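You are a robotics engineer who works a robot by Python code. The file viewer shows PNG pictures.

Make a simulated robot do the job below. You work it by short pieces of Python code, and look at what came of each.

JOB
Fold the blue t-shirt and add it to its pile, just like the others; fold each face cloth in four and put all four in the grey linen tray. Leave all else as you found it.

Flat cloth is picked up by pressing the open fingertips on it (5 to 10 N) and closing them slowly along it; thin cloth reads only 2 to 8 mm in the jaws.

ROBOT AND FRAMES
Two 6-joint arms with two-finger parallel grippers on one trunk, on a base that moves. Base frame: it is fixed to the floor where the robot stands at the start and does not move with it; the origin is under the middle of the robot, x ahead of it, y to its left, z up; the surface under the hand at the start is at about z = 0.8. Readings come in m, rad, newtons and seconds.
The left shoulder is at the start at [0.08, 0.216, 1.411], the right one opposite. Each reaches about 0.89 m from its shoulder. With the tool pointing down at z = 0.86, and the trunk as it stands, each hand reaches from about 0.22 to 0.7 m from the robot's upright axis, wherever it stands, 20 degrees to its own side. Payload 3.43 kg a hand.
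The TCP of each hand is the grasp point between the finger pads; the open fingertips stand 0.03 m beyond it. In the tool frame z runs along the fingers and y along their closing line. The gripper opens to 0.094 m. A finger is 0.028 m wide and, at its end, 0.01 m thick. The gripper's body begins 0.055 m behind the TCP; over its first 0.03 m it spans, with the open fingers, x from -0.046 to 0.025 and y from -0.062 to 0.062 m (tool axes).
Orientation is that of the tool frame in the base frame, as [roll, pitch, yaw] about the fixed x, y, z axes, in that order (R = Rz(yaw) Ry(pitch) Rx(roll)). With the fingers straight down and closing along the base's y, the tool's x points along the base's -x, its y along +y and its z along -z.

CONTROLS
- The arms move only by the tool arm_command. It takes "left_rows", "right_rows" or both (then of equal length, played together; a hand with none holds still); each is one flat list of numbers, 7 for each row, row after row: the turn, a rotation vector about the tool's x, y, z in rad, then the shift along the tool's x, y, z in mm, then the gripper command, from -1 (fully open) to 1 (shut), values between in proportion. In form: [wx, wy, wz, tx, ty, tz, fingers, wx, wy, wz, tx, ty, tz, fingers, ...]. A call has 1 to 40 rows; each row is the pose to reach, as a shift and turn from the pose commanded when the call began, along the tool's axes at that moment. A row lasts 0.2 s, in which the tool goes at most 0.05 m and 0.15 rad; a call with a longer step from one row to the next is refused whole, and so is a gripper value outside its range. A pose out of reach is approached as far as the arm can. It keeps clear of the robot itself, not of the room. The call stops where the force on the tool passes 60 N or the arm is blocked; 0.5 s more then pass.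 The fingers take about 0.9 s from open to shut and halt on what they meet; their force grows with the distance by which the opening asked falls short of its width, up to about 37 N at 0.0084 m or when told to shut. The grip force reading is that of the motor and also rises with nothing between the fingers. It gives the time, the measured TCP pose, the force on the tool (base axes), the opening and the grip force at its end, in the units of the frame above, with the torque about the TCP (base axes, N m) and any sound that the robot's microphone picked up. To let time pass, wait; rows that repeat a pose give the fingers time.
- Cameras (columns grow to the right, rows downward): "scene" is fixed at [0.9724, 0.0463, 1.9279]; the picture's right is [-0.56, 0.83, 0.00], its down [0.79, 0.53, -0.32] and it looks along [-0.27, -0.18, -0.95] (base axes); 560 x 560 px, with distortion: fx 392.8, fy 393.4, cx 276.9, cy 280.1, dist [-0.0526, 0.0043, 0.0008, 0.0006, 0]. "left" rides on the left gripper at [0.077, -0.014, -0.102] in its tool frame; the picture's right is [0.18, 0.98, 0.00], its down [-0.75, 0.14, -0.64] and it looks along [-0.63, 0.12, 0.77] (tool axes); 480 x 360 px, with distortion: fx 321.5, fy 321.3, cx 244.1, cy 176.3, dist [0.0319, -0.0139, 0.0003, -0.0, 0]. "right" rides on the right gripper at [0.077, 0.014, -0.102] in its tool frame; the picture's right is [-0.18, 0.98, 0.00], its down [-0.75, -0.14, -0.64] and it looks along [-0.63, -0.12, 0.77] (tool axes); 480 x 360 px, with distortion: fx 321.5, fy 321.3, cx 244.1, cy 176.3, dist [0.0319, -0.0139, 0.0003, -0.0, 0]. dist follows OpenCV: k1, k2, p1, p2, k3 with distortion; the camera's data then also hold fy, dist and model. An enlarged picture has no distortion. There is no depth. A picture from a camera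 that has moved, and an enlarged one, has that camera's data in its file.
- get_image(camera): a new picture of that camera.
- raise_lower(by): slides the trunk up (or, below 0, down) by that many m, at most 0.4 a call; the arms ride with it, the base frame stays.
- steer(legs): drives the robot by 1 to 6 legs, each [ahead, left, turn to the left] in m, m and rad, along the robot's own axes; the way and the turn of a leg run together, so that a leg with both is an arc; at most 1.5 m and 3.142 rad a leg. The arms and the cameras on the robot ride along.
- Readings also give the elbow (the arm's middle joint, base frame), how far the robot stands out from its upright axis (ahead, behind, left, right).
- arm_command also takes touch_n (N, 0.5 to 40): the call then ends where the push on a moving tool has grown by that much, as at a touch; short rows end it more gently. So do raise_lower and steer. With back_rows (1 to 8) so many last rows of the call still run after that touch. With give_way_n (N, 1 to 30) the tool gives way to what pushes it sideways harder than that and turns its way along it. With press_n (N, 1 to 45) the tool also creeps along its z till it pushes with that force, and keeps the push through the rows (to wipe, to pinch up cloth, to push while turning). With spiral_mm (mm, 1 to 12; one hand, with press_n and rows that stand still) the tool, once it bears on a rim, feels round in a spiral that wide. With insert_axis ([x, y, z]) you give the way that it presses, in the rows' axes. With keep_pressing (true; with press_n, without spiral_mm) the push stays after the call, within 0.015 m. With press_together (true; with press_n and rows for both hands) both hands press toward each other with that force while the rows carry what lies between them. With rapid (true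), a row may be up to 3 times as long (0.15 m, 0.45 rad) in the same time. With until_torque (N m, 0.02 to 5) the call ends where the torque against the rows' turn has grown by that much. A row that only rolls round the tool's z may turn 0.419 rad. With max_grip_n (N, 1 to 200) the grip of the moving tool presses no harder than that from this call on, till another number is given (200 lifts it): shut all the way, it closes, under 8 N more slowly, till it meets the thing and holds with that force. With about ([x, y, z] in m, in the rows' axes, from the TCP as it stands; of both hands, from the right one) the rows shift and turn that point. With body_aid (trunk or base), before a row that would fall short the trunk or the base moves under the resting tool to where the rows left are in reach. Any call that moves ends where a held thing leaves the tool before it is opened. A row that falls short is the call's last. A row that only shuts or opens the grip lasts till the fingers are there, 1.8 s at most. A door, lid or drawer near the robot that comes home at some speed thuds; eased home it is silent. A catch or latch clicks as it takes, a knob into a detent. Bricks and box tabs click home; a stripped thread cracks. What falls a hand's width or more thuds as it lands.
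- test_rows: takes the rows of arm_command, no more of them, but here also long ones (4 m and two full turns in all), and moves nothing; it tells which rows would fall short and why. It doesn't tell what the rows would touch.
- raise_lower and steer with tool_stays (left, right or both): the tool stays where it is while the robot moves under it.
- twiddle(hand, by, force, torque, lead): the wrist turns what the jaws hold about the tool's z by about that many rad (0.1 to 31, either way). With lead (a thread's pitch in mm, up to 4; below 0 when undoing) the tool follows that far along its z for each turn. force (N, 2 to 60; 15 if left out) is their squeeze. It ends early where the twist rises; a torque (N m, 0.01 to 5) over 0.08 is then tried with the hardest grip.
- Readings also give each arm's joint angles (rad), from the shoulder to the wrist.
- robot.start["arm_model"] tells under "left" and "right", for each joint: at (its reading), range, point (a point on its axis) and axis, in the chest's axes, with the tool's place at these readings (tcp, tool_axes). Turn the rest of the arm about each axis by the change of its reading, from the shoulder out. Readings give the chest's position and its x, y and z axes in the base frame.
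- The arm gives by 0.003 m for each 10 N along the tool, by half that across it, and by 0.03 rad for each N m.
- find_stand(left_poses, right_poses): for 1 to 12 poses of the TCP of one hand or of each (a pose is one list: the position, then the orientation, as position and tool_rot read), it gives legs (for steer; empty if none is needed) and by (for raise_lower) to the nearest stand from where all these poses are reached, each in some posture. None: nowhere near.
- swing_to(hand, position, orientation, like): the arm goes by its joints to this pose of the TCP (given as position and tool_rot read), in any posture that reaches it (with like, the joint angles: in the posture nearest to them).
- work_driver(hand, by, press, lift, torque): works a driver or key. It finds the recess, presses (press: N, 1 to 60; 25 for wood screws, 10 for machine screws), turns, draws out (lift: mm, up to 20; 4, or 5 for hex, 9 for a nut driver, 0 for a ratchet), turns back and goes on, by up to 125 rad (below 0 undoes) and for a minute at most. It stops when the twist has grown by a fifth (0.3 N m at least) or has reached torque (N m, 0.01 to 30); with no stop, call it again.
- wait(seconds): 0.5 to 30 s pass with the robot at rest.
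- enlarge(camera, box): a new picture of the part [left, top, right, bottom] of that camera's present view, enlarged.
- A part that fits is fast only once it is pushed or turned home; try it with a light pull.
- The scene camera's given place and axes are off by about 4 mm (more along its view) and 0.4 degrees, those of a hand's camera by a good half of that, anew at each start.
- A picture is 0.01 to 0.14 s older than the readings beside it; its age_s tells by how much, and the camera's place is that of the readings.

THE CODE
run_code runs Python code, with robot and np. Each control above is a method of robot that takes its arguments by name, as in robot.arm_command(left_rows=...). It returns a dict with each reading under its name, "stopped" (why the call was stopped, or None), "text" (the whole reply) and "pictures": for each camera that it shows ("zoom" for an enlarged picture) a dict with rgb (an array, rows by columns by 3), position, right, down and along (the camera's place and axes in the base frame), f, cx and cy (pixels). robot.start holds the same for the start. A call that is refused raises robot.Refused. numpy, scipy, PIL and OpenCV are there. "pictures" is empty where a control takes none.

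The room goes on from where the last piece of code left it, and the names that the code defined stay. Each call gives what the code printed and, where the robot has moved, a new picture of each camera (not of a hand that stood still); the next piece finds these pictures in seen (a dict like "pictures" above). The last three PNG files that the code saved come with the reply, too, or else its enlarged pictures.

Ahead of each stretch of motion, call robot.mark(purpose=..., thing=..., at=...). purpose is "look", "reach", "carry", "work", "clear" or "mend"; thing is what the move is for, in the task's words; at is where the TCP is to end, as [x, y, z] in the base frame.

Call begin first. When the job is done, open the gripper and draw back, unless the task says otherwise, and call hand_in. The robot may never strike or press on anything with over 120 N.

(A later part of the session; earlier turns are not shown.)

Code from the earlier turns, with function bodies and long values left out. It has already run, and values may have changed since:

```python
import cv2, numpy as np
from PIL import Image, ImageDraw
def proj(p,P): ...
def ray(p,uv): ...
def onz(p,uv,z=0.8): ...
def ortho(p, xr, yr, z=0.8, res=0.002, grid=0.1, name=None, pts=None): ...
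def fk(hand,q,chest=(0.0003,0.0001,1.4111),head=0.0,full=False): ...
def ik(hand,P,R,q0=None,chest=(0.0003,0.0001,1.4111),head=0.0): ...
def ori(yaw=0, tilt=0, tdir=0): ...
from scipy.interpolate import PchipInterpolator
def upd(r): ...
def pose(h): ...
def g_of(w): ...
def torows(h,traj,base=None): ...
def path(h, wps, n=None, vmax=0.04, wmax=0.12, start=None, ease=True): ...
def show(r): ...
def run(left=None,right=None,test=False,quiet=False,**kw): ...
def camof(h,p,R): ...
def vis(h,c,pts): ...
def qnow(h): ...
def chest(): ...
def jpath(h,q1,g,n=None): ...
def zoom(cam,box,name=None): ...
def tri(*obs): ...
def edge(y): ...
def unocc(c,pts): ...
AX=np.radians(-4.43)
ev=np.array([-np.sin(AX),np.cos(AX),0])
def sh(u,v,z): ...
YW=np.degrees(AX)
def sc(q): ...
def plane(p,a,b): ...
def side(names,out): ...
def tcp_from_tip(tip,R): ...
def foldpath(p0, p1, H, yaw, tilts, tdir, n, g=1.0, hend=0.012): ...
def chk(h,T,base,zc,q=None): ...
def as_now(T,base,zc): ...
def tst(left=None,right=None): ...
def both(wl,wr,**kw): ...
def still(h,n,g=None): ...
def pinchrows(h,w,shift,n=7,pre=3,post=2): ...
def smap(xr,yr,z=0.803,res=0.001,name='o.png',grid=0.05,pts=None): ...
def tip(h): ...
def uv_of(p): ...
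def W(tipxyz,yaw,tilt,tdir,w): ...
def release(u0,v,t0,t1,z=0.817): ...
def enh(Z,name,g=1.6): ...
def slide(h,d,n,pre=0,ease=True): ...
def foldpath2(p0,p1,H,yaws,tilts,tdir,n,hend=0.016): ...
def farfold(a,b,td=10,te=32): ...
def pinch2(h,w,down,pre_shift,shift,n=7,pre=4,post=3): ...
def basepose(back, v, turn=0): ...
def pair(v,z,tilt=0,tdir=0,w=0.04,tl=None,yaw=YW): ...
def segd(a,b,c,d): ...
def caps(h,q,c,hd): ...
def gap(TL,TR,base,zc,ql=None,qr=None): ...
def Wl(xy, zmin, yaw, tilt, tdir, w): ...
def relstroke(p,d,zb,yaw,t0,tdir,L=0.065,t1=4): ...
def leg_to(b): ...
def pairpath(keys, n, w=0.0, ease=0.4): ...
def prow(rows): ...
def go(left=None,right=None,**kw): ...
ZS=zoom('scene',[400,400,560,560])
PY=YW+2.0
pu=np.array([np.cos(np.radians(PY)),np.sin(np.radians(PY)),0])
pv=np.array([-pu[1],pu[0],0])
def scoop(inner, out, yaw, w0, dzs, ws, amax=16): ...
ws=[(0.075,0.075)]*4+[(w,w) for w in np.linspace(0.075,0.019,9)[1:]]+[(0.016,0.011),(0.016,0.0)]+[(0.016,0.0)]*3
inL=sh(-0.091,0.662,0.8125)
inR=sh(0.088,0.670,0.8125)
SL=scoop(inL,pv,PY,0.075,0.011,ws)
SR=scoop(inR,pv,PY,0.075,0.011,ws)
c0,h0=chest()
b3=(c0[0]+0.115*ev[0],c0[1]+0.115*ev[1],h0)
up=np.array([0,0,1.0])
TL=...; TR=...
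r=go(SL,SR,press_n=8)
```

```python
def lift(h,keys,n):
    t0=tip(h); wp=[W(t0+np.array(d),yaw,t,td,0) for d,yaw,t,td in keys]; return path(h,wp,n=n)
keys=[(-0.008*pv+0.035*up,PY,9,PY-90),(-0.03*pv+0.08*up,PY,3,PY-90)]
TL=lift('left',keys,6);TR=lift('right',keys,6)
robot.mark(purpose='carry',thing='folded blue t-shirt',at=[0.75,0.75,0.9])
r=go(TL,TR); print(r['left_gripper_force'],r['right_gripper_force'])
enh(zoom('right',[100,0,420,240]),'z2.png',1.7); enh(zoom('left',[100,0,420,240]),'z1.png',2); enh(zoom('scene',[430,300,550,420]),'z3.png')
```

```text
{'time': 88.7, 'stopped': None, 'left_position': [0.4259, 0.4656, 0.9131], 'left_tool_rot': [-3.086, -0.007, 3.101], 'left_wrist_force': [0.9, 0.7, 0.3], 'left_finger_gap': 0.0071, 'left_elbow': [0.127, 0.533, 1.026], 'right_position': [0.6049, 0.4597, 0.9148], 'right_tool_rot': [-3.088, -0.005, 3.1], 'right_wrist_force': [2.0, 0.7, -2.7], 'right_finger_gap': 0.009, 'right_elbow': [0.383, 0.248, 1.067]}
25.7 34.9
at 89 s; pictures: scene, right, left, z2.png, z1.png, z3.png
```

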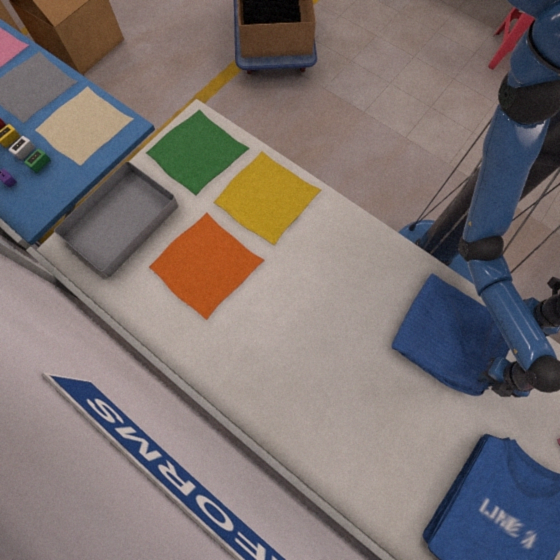

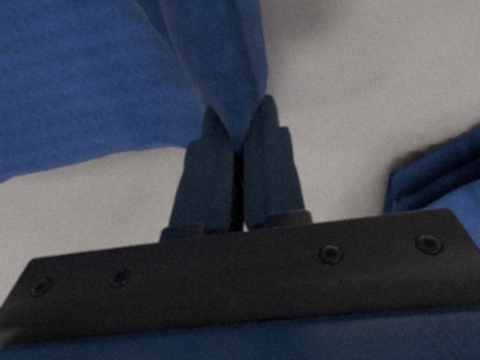

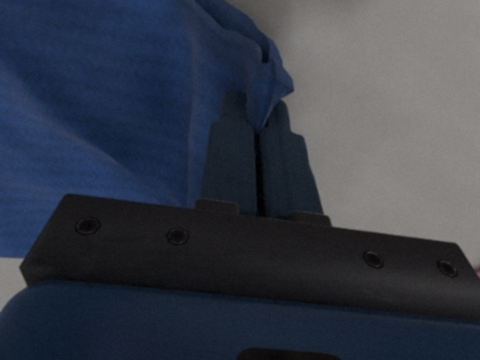

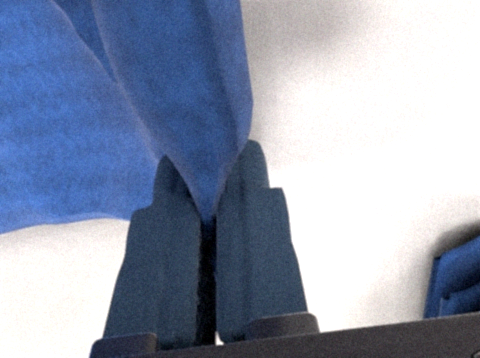

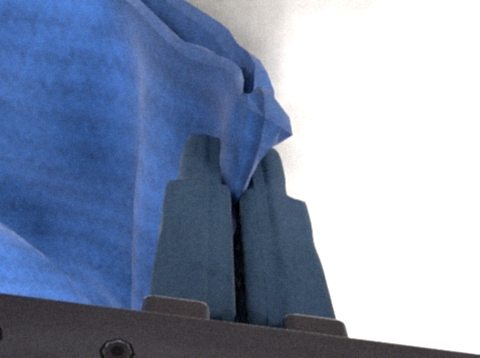

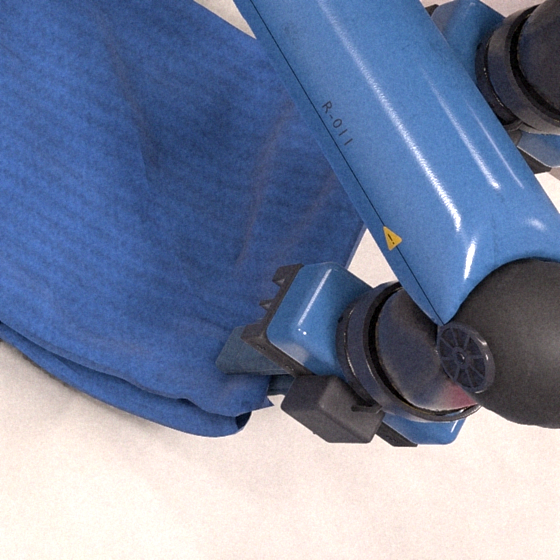

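```python
PA=-3.8; pa=np.array([np.cos(np.radians(PA)),np.sin(np.radians(PA)),0]); pl_=np.array([-pa[1],pa[0],0]); PC=np.array([0.6925,0.672,0])
def onpile(s,z,tilt,w=0,half=0.089,lat=0):
    return [W(PC+s*pa+(lat+sg*half)*pl_+z*up,PA-90,tilt,PA,w) for sg in (1,-1)]
def midpair(m,yaw,tilt,td,half=0.089):
    d=np.array([np.cos(np.radians(yaw)),np.sin(np.radians(yaw)),0]); return [W(np.array(m)+sg*half*d,yaw,tilt,td,0) for sg in (-1,1)]
b4=(0.176,0.64,AX); c0,h0=chest(); cur=(c0[0],c0[1],h0)
lay=[onpile(0.2,1.19,50),onpile(0.35,1.17,55),onpile(0.35,1.13,55),onpile(0.29,1.08,52),onpile(0.2,1.0,48),onpile(0.12,0.93,45),onpile(0.073,0.89,45)]
a=[x[0] for x in lay]; b=[x[1] for x in lay]
print(chk('left',a,b4,1.39,np.array([0,.5,1.5,0,-1.2,-1.5])),chk('right',b,b4,1.39,np.array([0,.5,1.5,0,-1.2,1.5])),gap(a,b,b4,1.39,np.array([0,.5,1.5,0,-1.2,-1.5]),np.array([0,.5,1.5,0,-1.2,1.5])))
fin=as_now(onpile(0.09,1.19,50),b4,c0[2]); print(fin[0][0],fin[1][0])
K=[midpair((0.52,0.40,0.98),-6,17,15),midpair((0.55,0.38,1.08),-22,33,18),midpair((0.61,0.44,1.165),-48,45,20),fin]
TL,TR=both([k[0] for k in K],[k[1] for k in K],vmax=0.032,wmax=0.09)
print(len(TL),tst(TL,TR),gap(TL,TR,cur,c0[2]).min(),np.ptp([np.linalg.norm((x[0]+.03*x[1][:,2])-(y[0]+.03*y[1][:,2])) for x,y in zip(TL,TR)]))
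print(tst(TL+as_now(a,b4,c0[2]),TR+as_now(b,b4,c0[2])))
```

```text
{'err': np.float64(0.0), 'elbow_z': np.float64(1.027), 'qmin': array([-0.16, -0.03,  1.19, -0.15, -1.62, -1.49]), 'qmax': array([-0.09,  0.85,  1.9 , -0.09, -1.01, -1.37])} {'err': np.float64(0.0), 'elbow_z': np.float64(1.034), 'qmin': array([-0.53,  0.1 ,  0.97, -0.41, -1.58,  1.84]), 'qmax': array([-0.33,  0.96,  1.73, -0.3 , -0.98,  2.15])} [0.024 0.024 0.024 0.024 0.024 0.024 0.024]
[0.60189399 0.65664394 1.20928363] [0.66545863 0.49038048 1.20928363]
24 left hand would fall short: row 5, 6, 7, 8, 9, 10, 11, 12, 13, 14, 15, 16 (row 5: joint 5 at its end (1 is at the shoulder); short by 0.021 m and 0.052 rad; another posture of the arm reaches the last pose; with body_aid the robot looks for a place from which the rows are in reach) 0.003 0.022539113260131777
left hand would fall short: row 5, 6, 7, 8, 9, 10, 11, 12, 13, 14, 15, 16 (row 5: joint 5 at its end (1 is at the shoulder); short by 0.021 m and 0.052 rad; another posture of the arm reaches the last pose; with body_aid the robot looks for a place from which the rows are in reach)
at 90 s; pictures: scene
```

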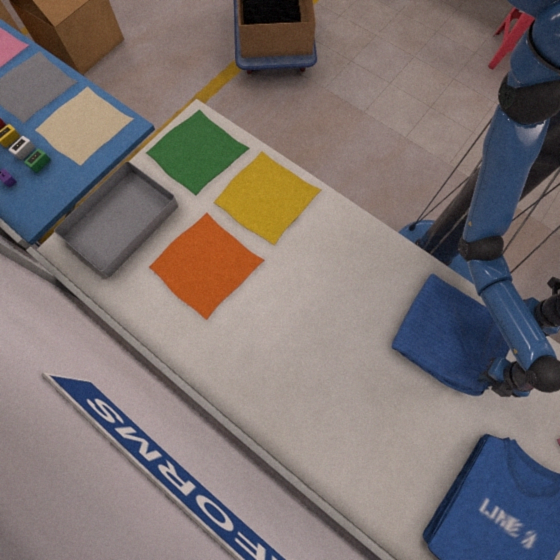

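```python
def midpath(K,n,half=0.0893,ease=0.5):
    K=np.array(K,float); d=np.maximum(np.linalg.norm(np.diff(K[:,:3],axis=0),axis=1),np.abs(np.diff(K[:,3]))*0.005); s=np.r_[0,np.cumsum(d)]
    u=np.arange(1,n+1)/n; u=np.clip(u-ease*np.sin(2*np.pi*u)/(2*np.pi),0,1)
    P=[midpair(k[:3],k[3],k[4],k[5],half) for k in PchipInterpolator(s/s[-1],K)(u)]; return [x[0] for x in P],[x[1] for x in P]
m0=(tip('left')+tip('right'))/2; dd=tip('right')-tip('left'); y0=np.degrees(np.arctan2(dd[1],dd[0])); print(m0,y0,np.linalg.norm(dd))
mf=(fin[0][0]+fin[1][0])/2+0.03*fin[0][1][:,2]; yf=PA-90+np.degrees(h0-b4[2]); print(mf,yf)
for K in ([[*m0,y0,0,10],[0.55,0.41,0.97,-12,24,10],[0.595,0.39,1.07,-32,42,12],[0.635,0.46,1.165,-55,50,18],[*mf,yf,50,yf+90]],
          [[*m0,y0,0,10],[0.56,0.42,0.96,-15,24,15],[0.61,0.41,1.07,-38,44,15],[0.645,0.47,1.17,-58,52,20],[*mf,yf,50,yf+90]]):
    TL,TR=midpath(K,22); print(tst(TL,TR),gap(TL,TR,cur,c0[2]))
```

```text
[0.51515319 0.46102178 0.88399526] -1.8687715372079414 0.17916398943541217
[0.65514236 0.58171895 1.19      ] -69.07750975178195
every row is in reach [0.024 0.024 0.023 0.021 0.018 0.015 0.012 0.011 0.01  0.01  0.01  0.011
 0.013 0.016 0.019 0.021 0.022 0.023 0.024 0.024 0.025 0.025]
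every row is in reach [0.024 0.024 0.022 0.02  0.017 0.015 0.013 0.011 0.01  0.01  0.011 0.012
 0.015 0.019 0.021 0.022 0.023 0.024 0.024 0.024 0.025 0.025]
at 90 s; pictures: scene
```

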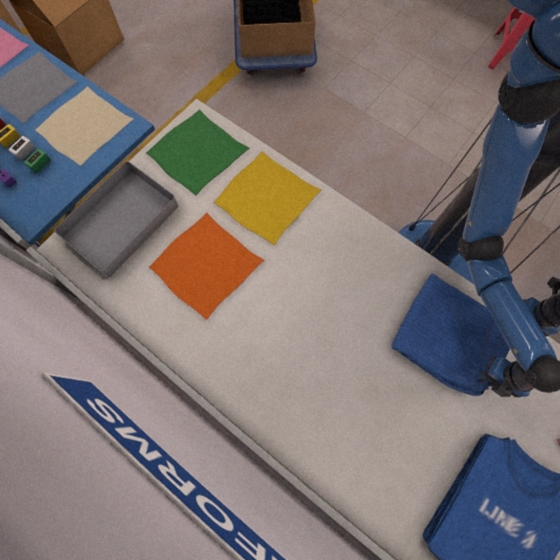

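```python
K=[[*m0,y0,0,10],[0.55,0.41,0.97,-14,22,12],[0.595,0.39,1.07,-35,41,16],[0.635,0.46,1.168,-56,50,20],[*mf,yf,50,yf+90]]
TL,TR=midpath(K,24)
if not tst(TL,TR).startswith('every'):
    K=[[*m0,y0,0,10],[0.55,0.41,0.97,-12,24,10],[0.595,0.39,1.07,-32,42,12],[0.635,0.46,1.165,-55,50,18],[*mf,yf,50,yf+90]]; TL,TR=midpath(K,24)
r=go(TL,TR); print(r['left_gripper_force'],r['right_gripper_force'])
enh(zoom('scene',[420,270,560,440]),'z3.png')
```

```text
{'time': 95.7, 'stopped': None, 'left_position': [0.6006, 0.656, 1.21], 'left_tool_rot': [2.264, 0.002, 1.932], 'left_wrist_force': [1.8, -0.9, -2.2], 'left_finger_gap': 0.0069, 'left_elbow': [0.286, 0.568, 1.07], 'right_position': [0.666, 0.4898, 1.2092], 'right_tool_rot': [2.265, -0.002, 1.937], 'right_wrist_force': [-1.0, 0.9, -3.0], 'right_finger_gap': 0.0085, 'right_elbow': [0.394, 0.284, 1.087]}
24.5 33.6
at 96 s; pictures: scene, right, left, z3.png
```

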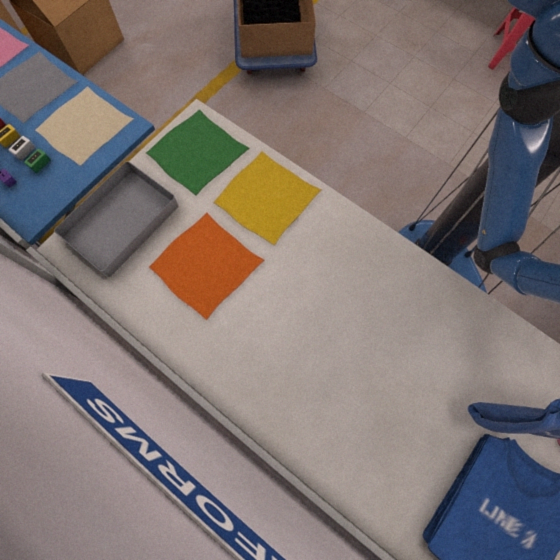

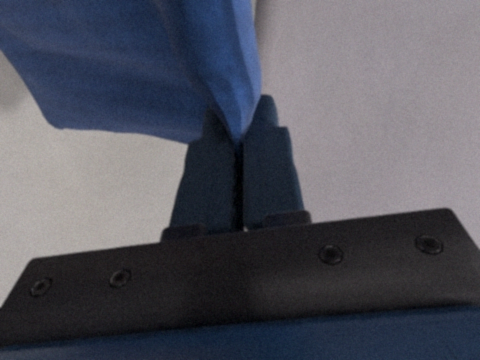

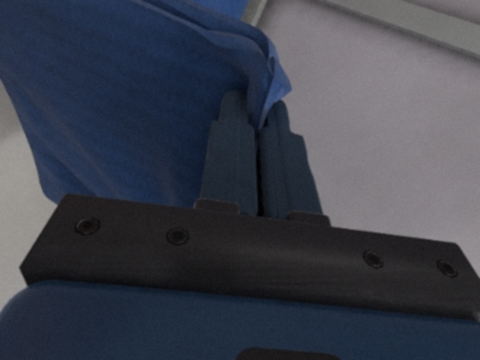

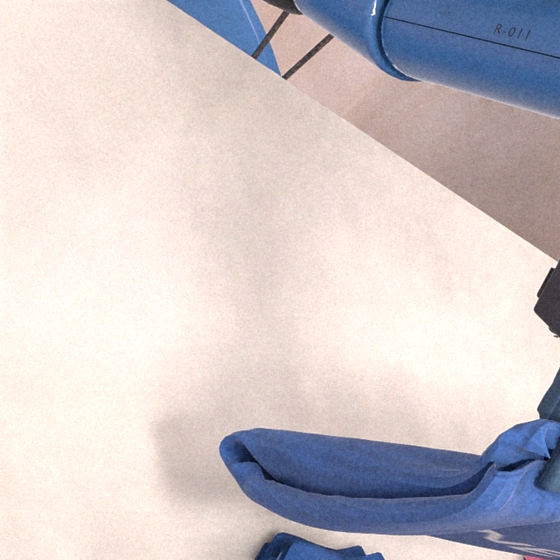

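```python
X,e=tri((seen['scene'],(474,409)),(seen['right'],(56,126))); print(X,e,tip('right'))
assert X[2]>0.875
r=upd(robot.steer(legs=[leg_to(b4)])); show(r); print(chest())
def sl(p): d=np.array(p)-PC; return np.round([d@pa,d@pl_,p[2]],4)
print(sl(tip('left')),sl(tip('right')))
```

```text
[0.6976 0.4417 0.9332] [0.0028, 0.0028] [0.68751433 0.4980919  1.19000683]
{'time': 100.8, 'stopped': None, 'left_position': [0.7628, 0.7609, 1.2095], 'left_tool_rot': [2.264, 0.003, 1.504], 'left_wrist_force': [-0.1, -2.1, -1.8], 'left_finger_gap': 0.0067, 'left_elbow': [0.44, 0.81, 1.07], 'right_position': [0.7533, 0.582, 1.2092], 'right_tool_rot': [2.265, -0.002, 1.51], 'right_wrist_force': [1.3, 2.2, -3.7], 'right_finger_gap': 0.0085, 'right_elbow': [0.421, 0.507, 1.086]}
(array([0.1762, 0.6425, 1.3902]), -0.07236190336884527)
[0.0873 0.0933 1.1903] [ 0.0897 -0.0856  1.19  ]
at 101 s; pictures: scene, right, left
```

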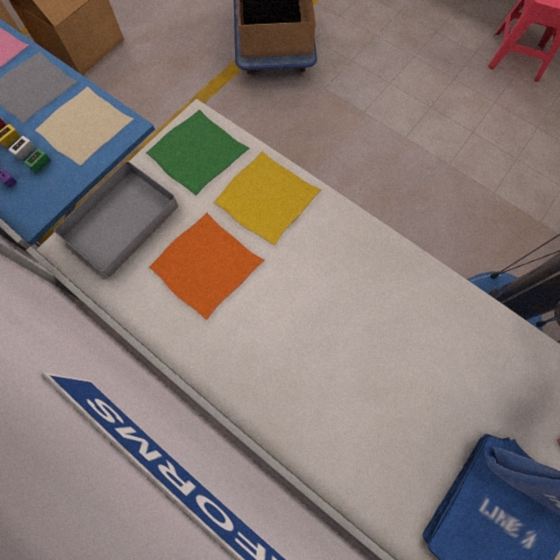

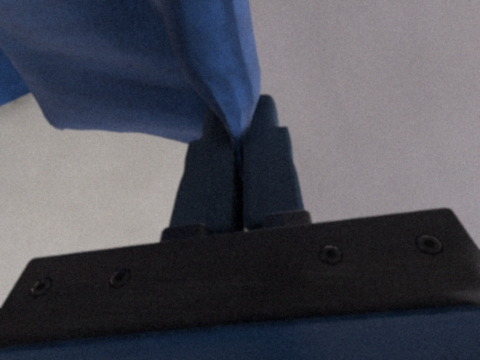

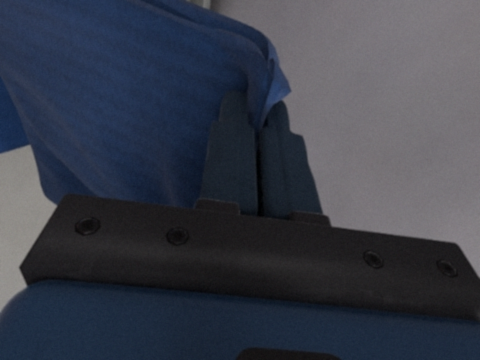

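```python
def pilepath(K,n,ease=0.4,lat=0.0):
    K=np.array(K,float); s=np.r_[0,np.cumsum(np.hypot(np.diff(K[:,0]),np.diff(K[:,1])))]
    u=np.arange(1,n+1)/n; u=np.clip(u-ease*np.sin(2*np.pi*u)/(2*np.pi),0,1)
    P=[onpile(k[0],k[1],k[2],0,0.0893,lat) for k in PchipInterpolator(s/s[-1],K)(u)]; return [x[0] for x in P],[x[1] for x in P]
A1,B1=pilepath([(0.0885,1.19,50),(0.25,1.178,53),(0.355,1.155,55)],13,ease=0.9)
A2,B2=pilepath([(0.355,1.155,55),(0.353,1.132,55),(0.335,1.112,54),(0.29,1.085,52),(0.25,1.055,50)],9,ease=0.6)
robot.mark(purpose='carry',thing='folded blue t-shirt',at=[float(x) for x in onpile(0.075,0.88,45)[0][0]])
r=go(A1+A2,B1+B2)
enh(zoom('scene',[410,410,560,560]),'z3.png')
```

```text
{'time': 105.9, 'stopped': None, 'left_position': [0.9243, 0.7449, 1.0752], 'left_tool_rot': [2.267, -0.004, 1.506], 'left_wrist_force': [1.6, -0.9, -2.3], 'left_finger_gap': 0.0067, 'left_elbow': [0.474, 0.811, 1.091], 'right_position': [0.912, 0.5667, 1.0741], 'right_tool_rot': [2.267, 0.004, 1.506], 'right_wrist_force': [1.8, 3.2, -2.5], 'right_finger_gap': 0.0084, 'right_elbow': [0.463, 0.488, 1.111]}
at 106 s; pictures: scene, right, left, z3.png
```

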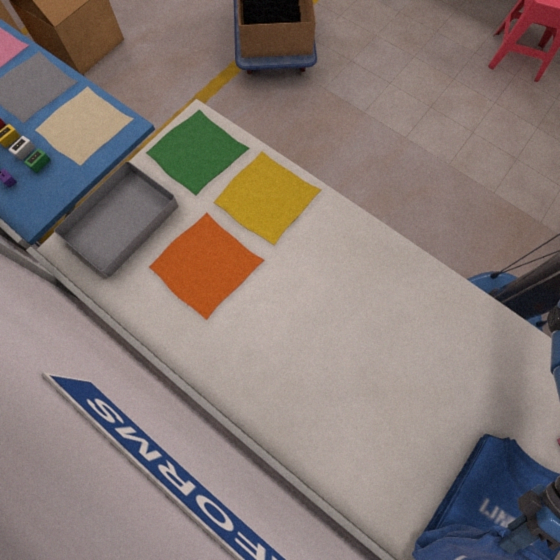

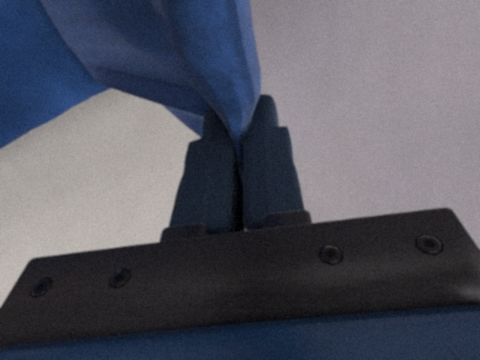

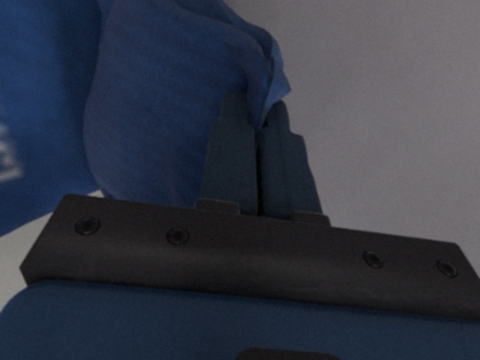

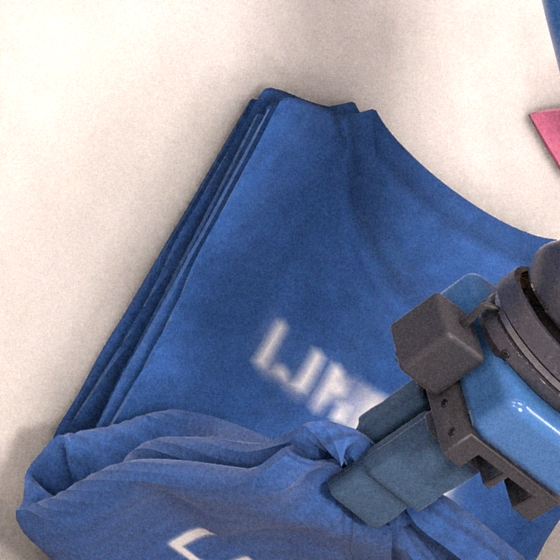

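```python
Zp=zoom('scene',[400,460,500,560],'z1.png')
for z in (0.83,0.86,0.88): print(z,[sl(onz(seen['scene'],q,z)) for q in [(414.5,548),(417,536),(424,527),(421,559)]])
ZS2=zoom('scene',[400,400,560,560]); ortho(ZS2,(0.62,1.15),(0.43,0.9),z=0.86,res=0.0008,grid=0.05,name='a.png'); ortho(ZS,(0.62,1.15),(0.43,0.9),z=0.86,res=0.0008,grid=0.05,name='b.png'); side(['a.png','b.png'],'o.png')
enh(zoom('right',[0,0,280,210]),'z2.png',1.7)
```

```text
0.83 [array([ 0.3688, -0.1428,  0.83  ]), array([ 0.3427, -0.152 ,  0.83  ]), array([ 0.3152, -0.1486,  0.83  ]), array([ 0.3796, -0.1169,  0.83  ])]
0.86 [array([ 0.3675, -0.1555,  0.86  ]), array([ 0.3421, -0.1644,  0.86  ]), array([ 0.3154, -0.1611,  0.86  ]), array([ 0.378 , -0.1303,  0.86  ])]
0.88 [array([ 0.3666, -0.1639,  0.88  ]), array([ 0.3417, -0.1727,  0.88  ]), array([ 0.3155, -0.1695,  0.88  ]), array([ 0.377 , -0.1392,  0.88  ])]
at 107 s; pictures: z1.png, o.png, z2.png
```

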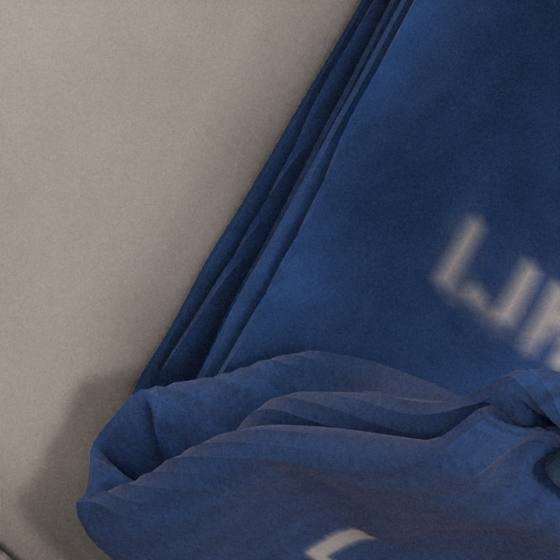

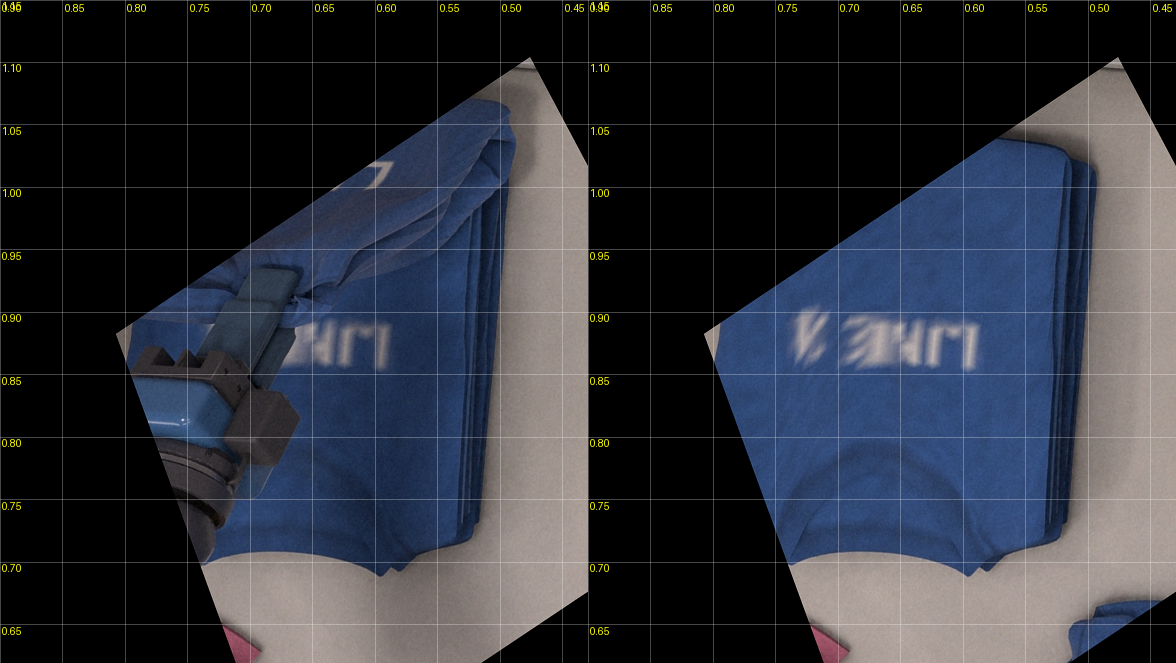

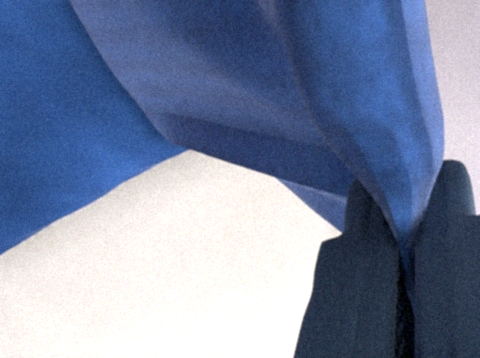

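```python
RR=seen['right'];LL=seen['left']
print('pile right',[sl(onz(RR,q,0.85)) for q in [(2,146),(60,114),(108,88)]],'packet',sl(onz(RR,(98,82),0.87)))
print('pile left',[sl(onz(LL,q,0.85)) for q in [(2,235),(50,212),(98,191)]],'packet',sl(onz(LL,(104,194),0.87)), 'print',sl(onz(LL,(20,178),0.857)))
print('scene print',sl(onz(ZS,(0,0),0.857)),sl((0.858,0.735,0.857)))
enh(zoom('left',[0,60,240,240]),'z2.png',1.7)
```

```text
pile right [array([ 0.1826, -0.1233,  0.85  ]), array([ 0.2323, -0.1218,  0.85  ]), array([ 0.2816, -0.1208,  0.85  ])] packet [ 0.2676 -0.1055  0.87  ]
pile left [array([ 0.1795, -0.1247,  0.85  ]), array([ 0.2251, -0.1234,  0.85  ]), array([ 0.28  , -0.1249,  0.85  ])] packet [ 0.2763 -0.1128  0.87  ] print [ 0.2072 -0.0602  0.857 ]
scene print [ 0.0979 -0.3685  0.857 ] [0.161  0.0738 0.857 ]
at 107 s; pictures: z2.png
```

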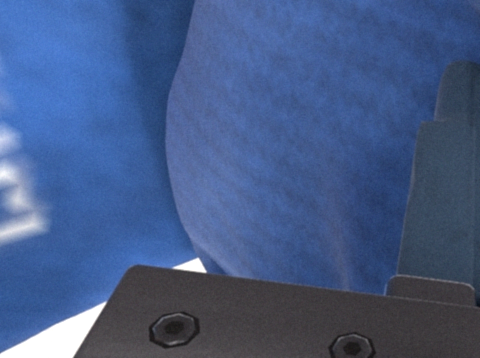

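```python
def pilepath2(K,n,ease=0.5):
    K=np.array(K,float); s=np.r_[0,np.cumsum(np.hypot(np.diff(K[:,0]),np.diff(K[:,1])))]
    u=np.arange(1,n+1)/n; u=np.clip(u-ease*np.sin(2*np.pi*u)/(2*np.pi),0,1)
    P=[onpile(k[0],k[1],k[2],0,0.0893,k[3]) for k in PchipInterpolator(s/s[-1],K)(u)]; return [x[0] for x in P],[x[1] for x in P]
A3,B3=pilepath2([(0.25,1.055,50,0),(0.19,1.02,50,0.014),(0.13,0.965,50,0.017),(0.095,0.915,50,0.015),(0.08,0.882,50,0.013)],13)
r=go(A3,B3)
ZS2=zoom('scene',[400,400,560,560]); ortho(ZS2,(0.62,1.15),(0.43,0.9),z=0.87,res=0.0008,grid=0.05,name='a.png'); ortho(ZS,(0.62,1.15),(0.43,0.9),z=0.855,res=0.0008,grid=0.05,name='b.png'); side(['a.png','b.png'],'o.png')
enh(ZS2,'z1.png')
```

```text
{'time': 109.6, 'stopped': None, 'left_position': [0.7559, 0.7695, 0.9008], 'left_tool_rot': [2.272, 0.003, 1.508], 'left_wrist_force': [2.3, -0.4, -1.8], 'left_finger_gap': 0.0067, 'left_elbow': [0.287, 0.847, 1.0261], 'right_position': [0.7441, 0.5931, 0.9023], 'right_tool_rot': [2.271, -0.002, 1.506], 'right_wrist_force': [1.9, 0.9, -3.1], 'right_finger_gap': 0.0084, 'right_elbow': [0.304, 0.454, 1.034]}
at 110 s; pictures: scene, right, left, o.png, z1.png
```

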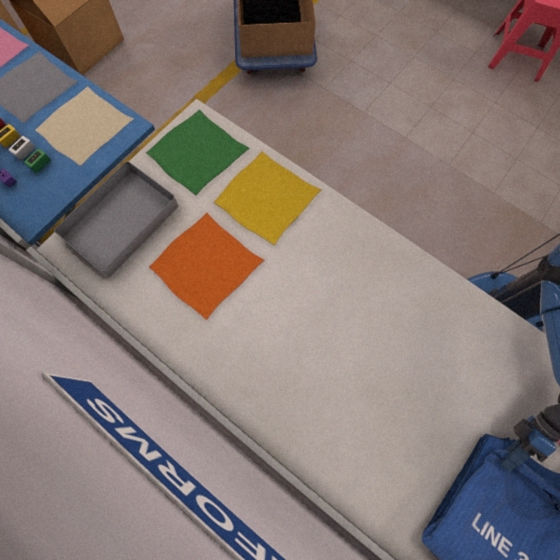

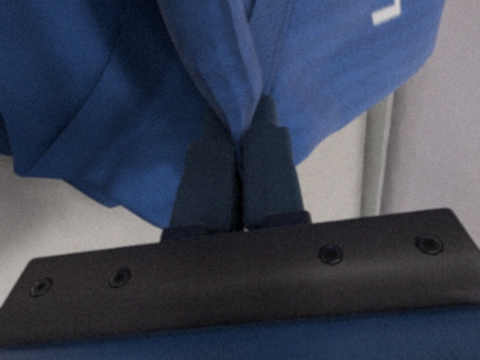

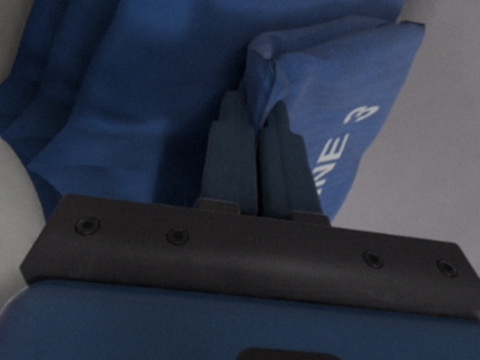

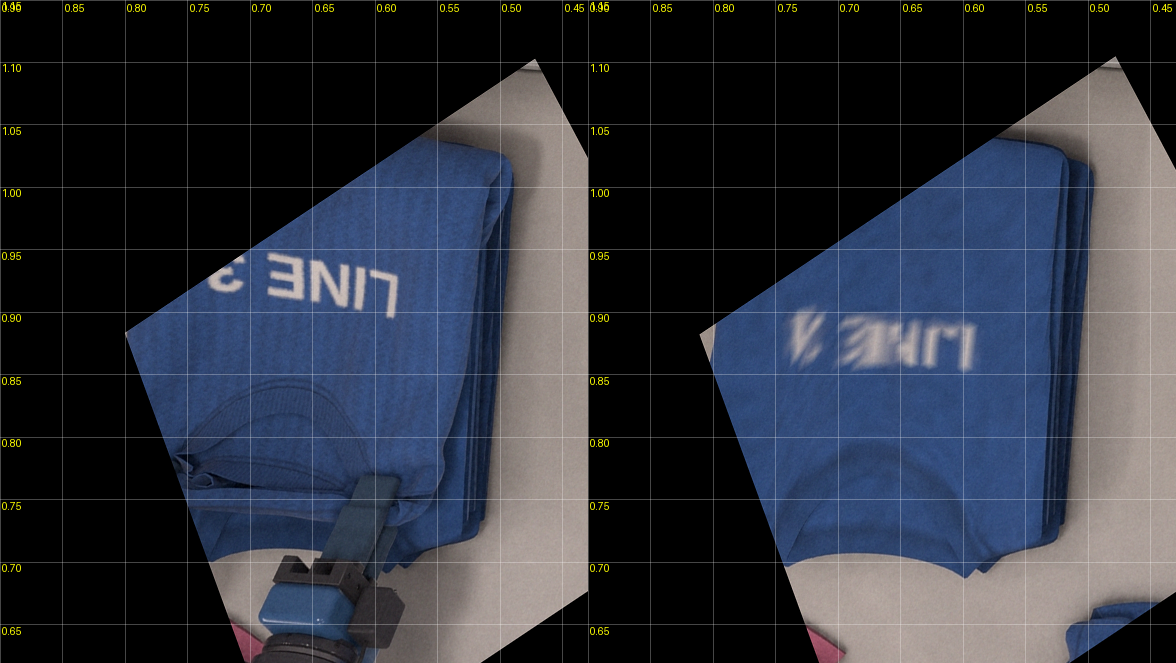

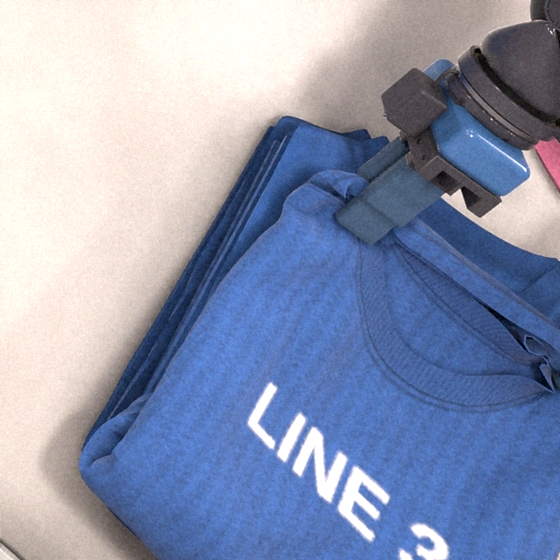

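```python
RR=seen['right'];LL=seen['left']; SS=seen['scene']
ZL=zoom('left',[220,0,440,165],'z1.png'); ZR=zoom('right',[240,0,480,180],'z2.png')
print('L foot tri', tri((ZS2,(272,448)),(RR,(398,12))), tri((ZS2,(246,421)),(RR,(398,12))),tri((ZS2,(272,448)),(RR,(375,20))))
for z in (0.865,0.875,0.885): print(z,'left far corner',sl(onz(LL,(424,26),z)),'right far corner',sl(onz(RR,(432,58),z)),sl(onz(ZS2,(80,468),z)))
print('pile collar tips in hands',sl(onz(RR,(19,175),0.857)),sl(onz(LL,(29,166),0.855)))
```

```text
L foot tri (array([0.9318, 0.5853, 0.8928]), [0.0066, 0.0066]) (array([0.9309, 0.5759, 0.8875]), [0.0034, 0.0034]) (array([0.9287, 0.5862, 0.8812]), [0.012, 0.012])
0.865 left far corner [0.4408 0.1074 0.865 ] right far corner [ 0.4576 -0.1982  0.865 ] [ 0.3408 -0.1533  0.865 ]
0.875 left far corner [0.3888 0.1152 0.875 ] right far corner [ 0.4163 -0.1807  0.875 ] [ 0.3406 -0.1576  0.875 ]
0.885 left far corner [0.3368 0.123  0.885 ] right far corner [ 0.3749 -0.1631  0.885 ] [ 0.3404 -0.1618  0.885 ]
pile collar tips in hands [-0.004  -0.0536  0.857 ] [-0.002   0.0977  0.855 ]
at 112 s; pictures: z1.png, z2.png
```

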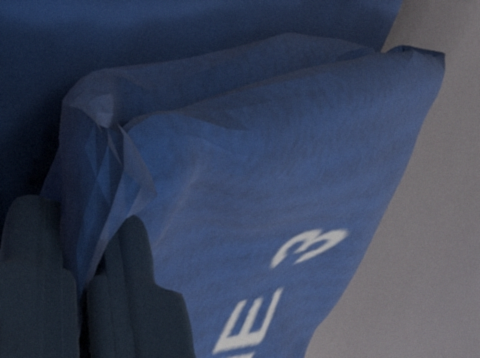

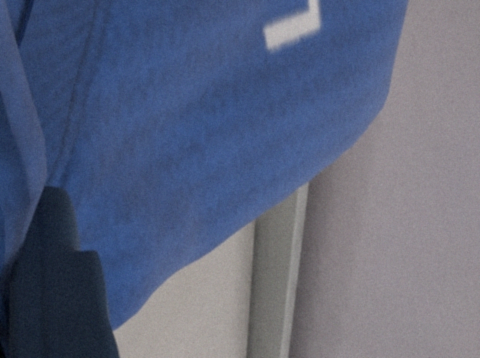

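```python
A4,B4=pilepath2([(0.08,0.882,50,0.013),(0.125,0.96,50,0.014),(0.22,1.06,52,0.018),(0.305,1.125,54,0.024),(0.345,1.14,55,0.027)],13,ease=0.7)
A5,B5=pilepath2([(0.345,1.14,55,0.027),(0.343,1.125,55,0.027),(0.325,1.107,54,0.027),(0.285,1.082,52,0.026),(0.245,1.055,50,0.024),(0.19,1.015,50,0.021),(0.135,0.96,50,0.018),(0.102,0.912,50,0.016),(0.089,0.882,50,0.016)],19,ease=0.6)
robot.mark(purpose='mend',thing='folded blue t-shirt',at=[float(x) for x in A5[-1][0]])
r=go(A4+A5,B4+B5)
def pilemap(z=0.885):
    Z=zoom('scene',[400,400,560,560]); ortho(Z,(0.62,1.15),(0.43,0.9),z=z,res=0.0008,grid=0.05,name='a.png'); ortho(ZS,(0.62,1.15),(0.43,0.9),z=0.855,res=0.0008,grid=0.05,name='b.png'); side(['a.png','b.png'],'o.png'); enh(Z,'z1.png'); return Z
ZS2=pilemap()
```

```text
{'time': 119.0, 'stopped': None, 'left_position': [0.7647, 0.7735, 0.9011], 'left_tool_rot': [2.262, 0.0, 1.496], 'left_wrist_force': [1.8, -0.1, -1.6], 'left_finger_gap': 0.0067, 'left_elbow': [0.293, 0.846, 1.027], 'right_position': [0.7533, 0.5947, 0.9006], 'right_tool_rot': [2.266, -0.002, 1.501], 'right_wrist_force': [2.8, 1.1, -1.6], 'right_finger_gap': 0.0084, 'right_elbow': [0.312, 0.458, 1.036]}
at 119 s; pictures: scene, right, left, o.png, z1.png
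```

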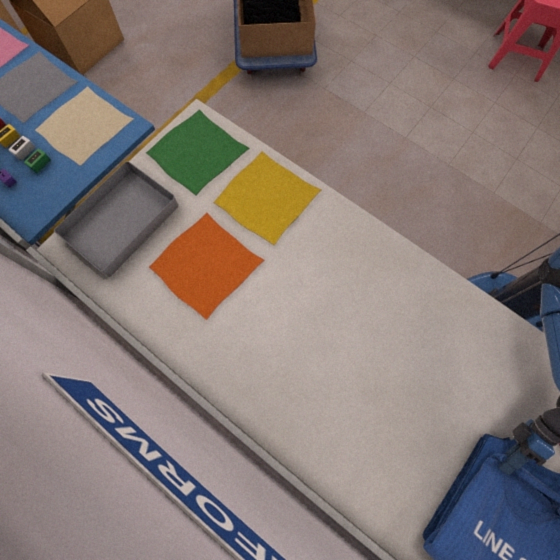

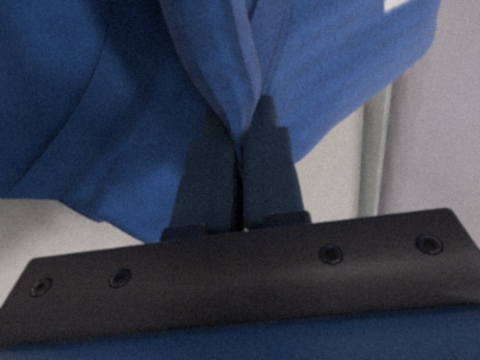

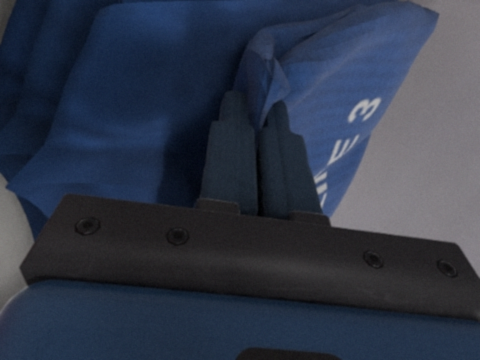

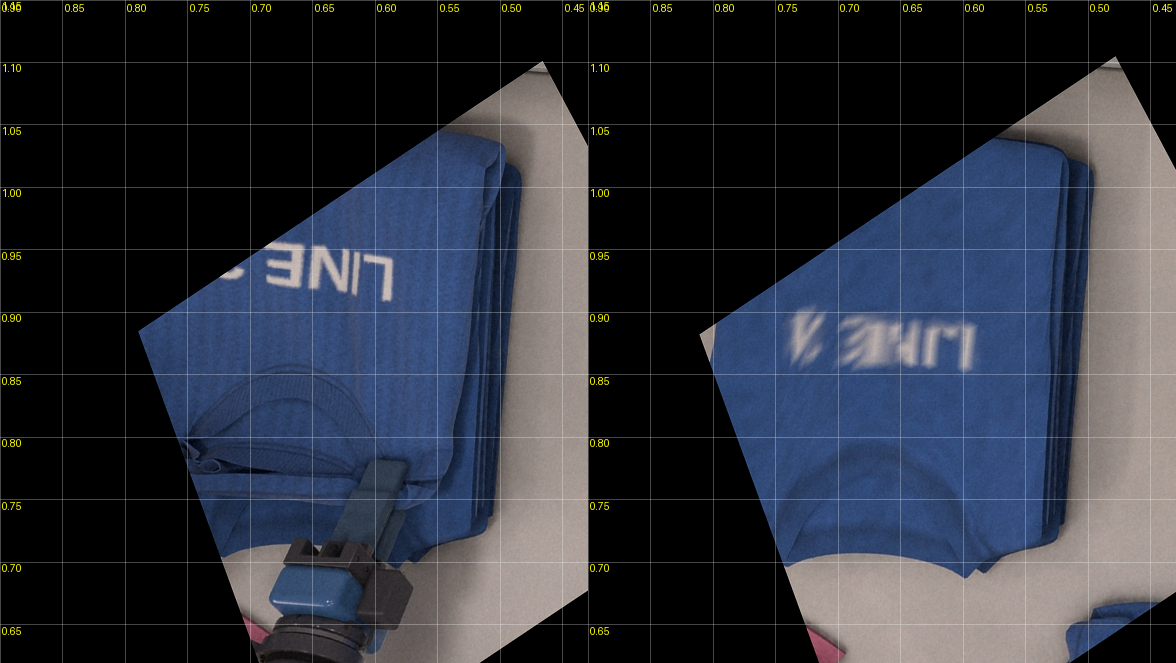

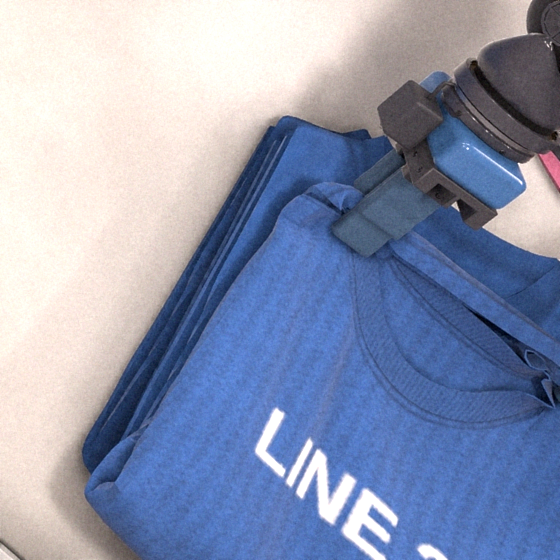

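```python
def byfar(s,z,tilt,w,lat=0.016,half=0.0893):
    t=np.radians(tilt); return onpile(s-w/2*np.cos(t),z-w/2*np.sin(t),tilt,w,half,lat)
rows=[(0.093,0.885,46,0.016),(0.096,0.886,39,0.028),(0.10,0.887,31,0.036),(0.105,0.886,23,0.04),(0.108,0.882,15,0.04),(0.104,0.878,8,0.04),(0.09,0.875,3,0.04),(0.072,0.873,0,0.04),(0.054,0.871,0,0.04),(0.036,0.869,0,0.04),(0.02,0.868,0,0.04),(0.008,0.872,0,0.04),(0.002,0.895,0,0.04),(0.004,0.925,0,0.035),(0.01,0.945,0,0.03)]
P=[byfar(*x) for x in rows]
robot.mark(purpose='clear',thing='folded blue t-shirt',at=[float(x) for x in P[-1][0][0]])
r=go([x[0] for x in P],[x[1] for x in P])
ZS2=pilemap(0.878)
```

```text
NOT RUN: left hand would fall short: row 14, 15 (row 14: joint 5 at its end (1 is at the shoulder); short by 0.015 m and 0.0 rad; the last pose is in reach with the trunk moved by 0.05 m; with body_aid the robot looks for a place from which the rows are in reach)
right hand would fall short: row 15 (row 15: joint 5 at its end (1 is at th
Traceback (most recent call last):
  File "code64", line 7, in <module>
    r=go([x[0] for x in P],[x[1] for x in P])
  File "code48", line 4, in go
    if not t.startswith('every'): print('NOT RUN:',t); raise SystemExit
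                                                       ^^^^^^^^^^^^^^^^
SystemExit
at 119 s; pictures: scene
```

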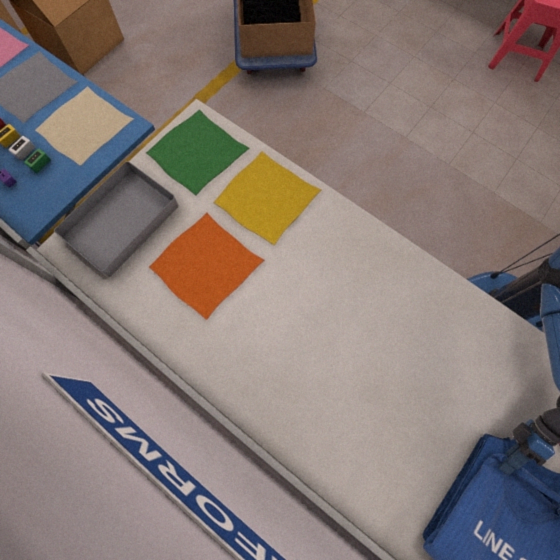

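```python
rows=rows[:12]+[(0.002,0.895,3,0.04),(0.008,0.922,9,0.035),(0.02,0.94,14,0.03)]
P=[byfar(*x) for x in rows]
robot.mark(purpose='clear',thing='folded blue t-shirt',at=[float(x) for x in P[-1][0][0]])
r=go([x[0] for x in P],[x[1] for x in P])
ZS2=pilemap(0.878)
```

```text
{'time': 122.8, 'stopped': None, 'left_position': [0.6987, 0.7766, 0.9668], 'left_tool_rot': [2.906, -0.003, 1.508], 'left_wrist_force': [2.1, -1.7, -1.5], 'left_finger_gap': 0.0297, 'left_elbow': [0.362, 0.833, 1.038], 'right_position': [0.6865, 0.598, 0.9663], 'right_tool_rot': [2.904, 0.002, 1.503], 'right_wrist_force': [2.0, -0.9, -0.9], 'right_finger_gap': 0.03, 'right_elbow': [0.365, 0.478, 1.054]}
at 123 s; pictures: scene, right, left, o.png, z1.png
```

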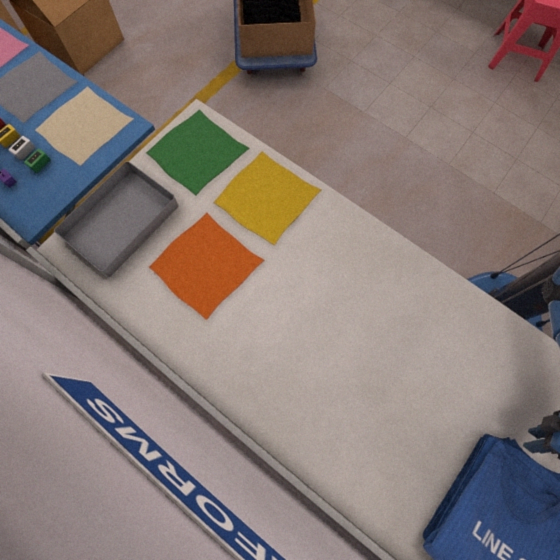

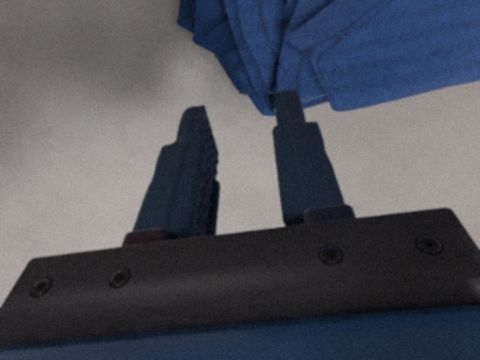

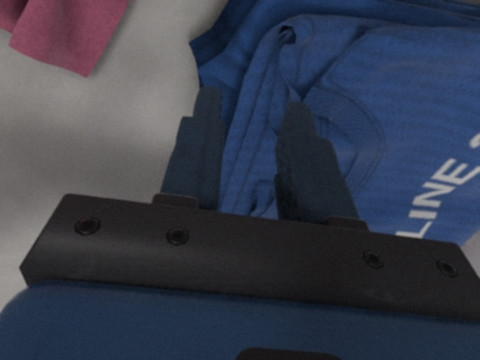

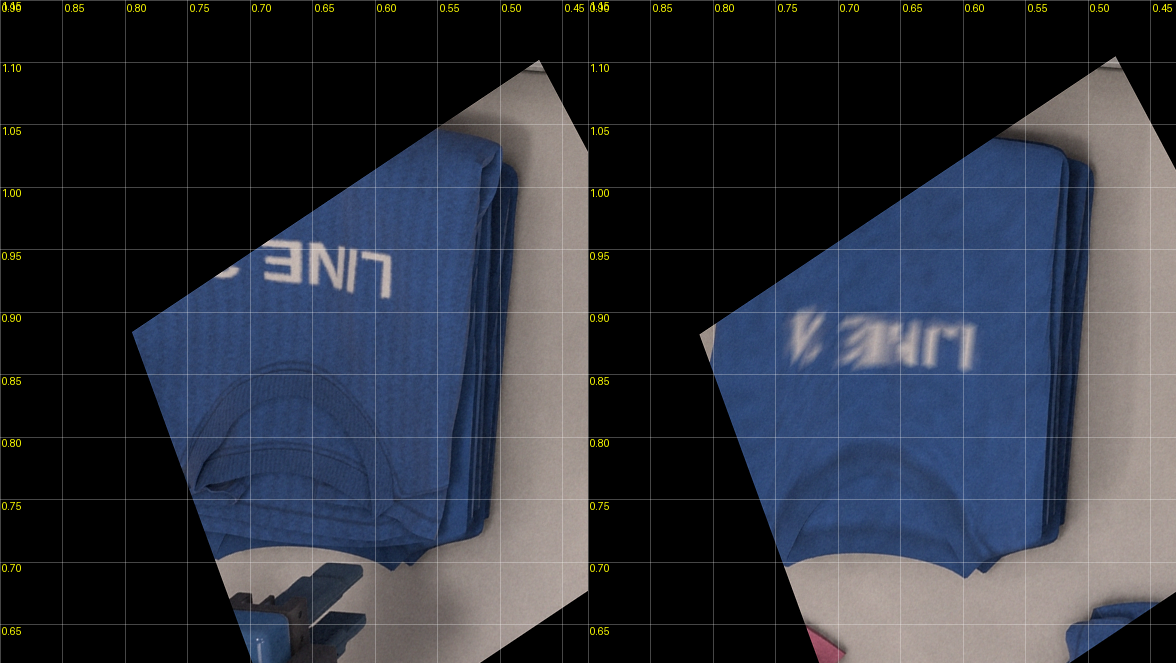

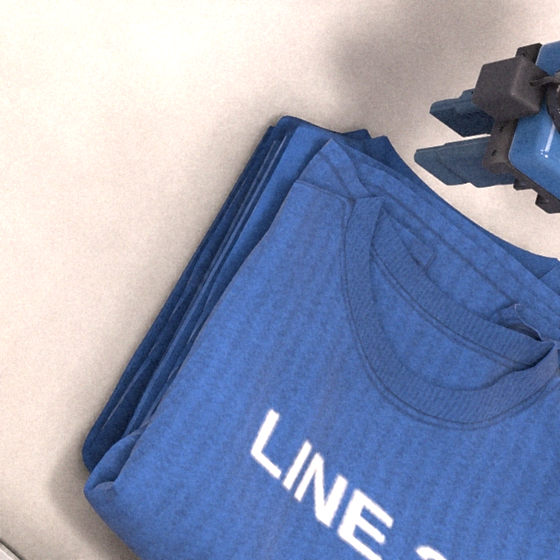

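```python
RR=seen['right'];LL=seen['left']
ZL=zoom('left',[180,0,400,165]); enh(ZL,'z1.png',2); ZR=zoom('right',[170,0,370,150]); enh(ZR,'z2.png',2)
ortho(LL,(0.66,0.95),(0.5,0.88),z=0.875,res=0.0006,grid=0.05,name='a.png'); ortho(RR,(0.66,0.95),(0.5,0.7),z=0.872,res=0.0006,grid=0.05,name='b.png'); side(['a.png','b.png'],'o.png')
im=np.array(Image.open('o.png')).astype(float); Image.fromarray(np.clip(im*1.7,0,255).astype(np.uint8)).save('o.png')
```

```text
at 123 s; pictures: z1.png, z2.png, o.png
```

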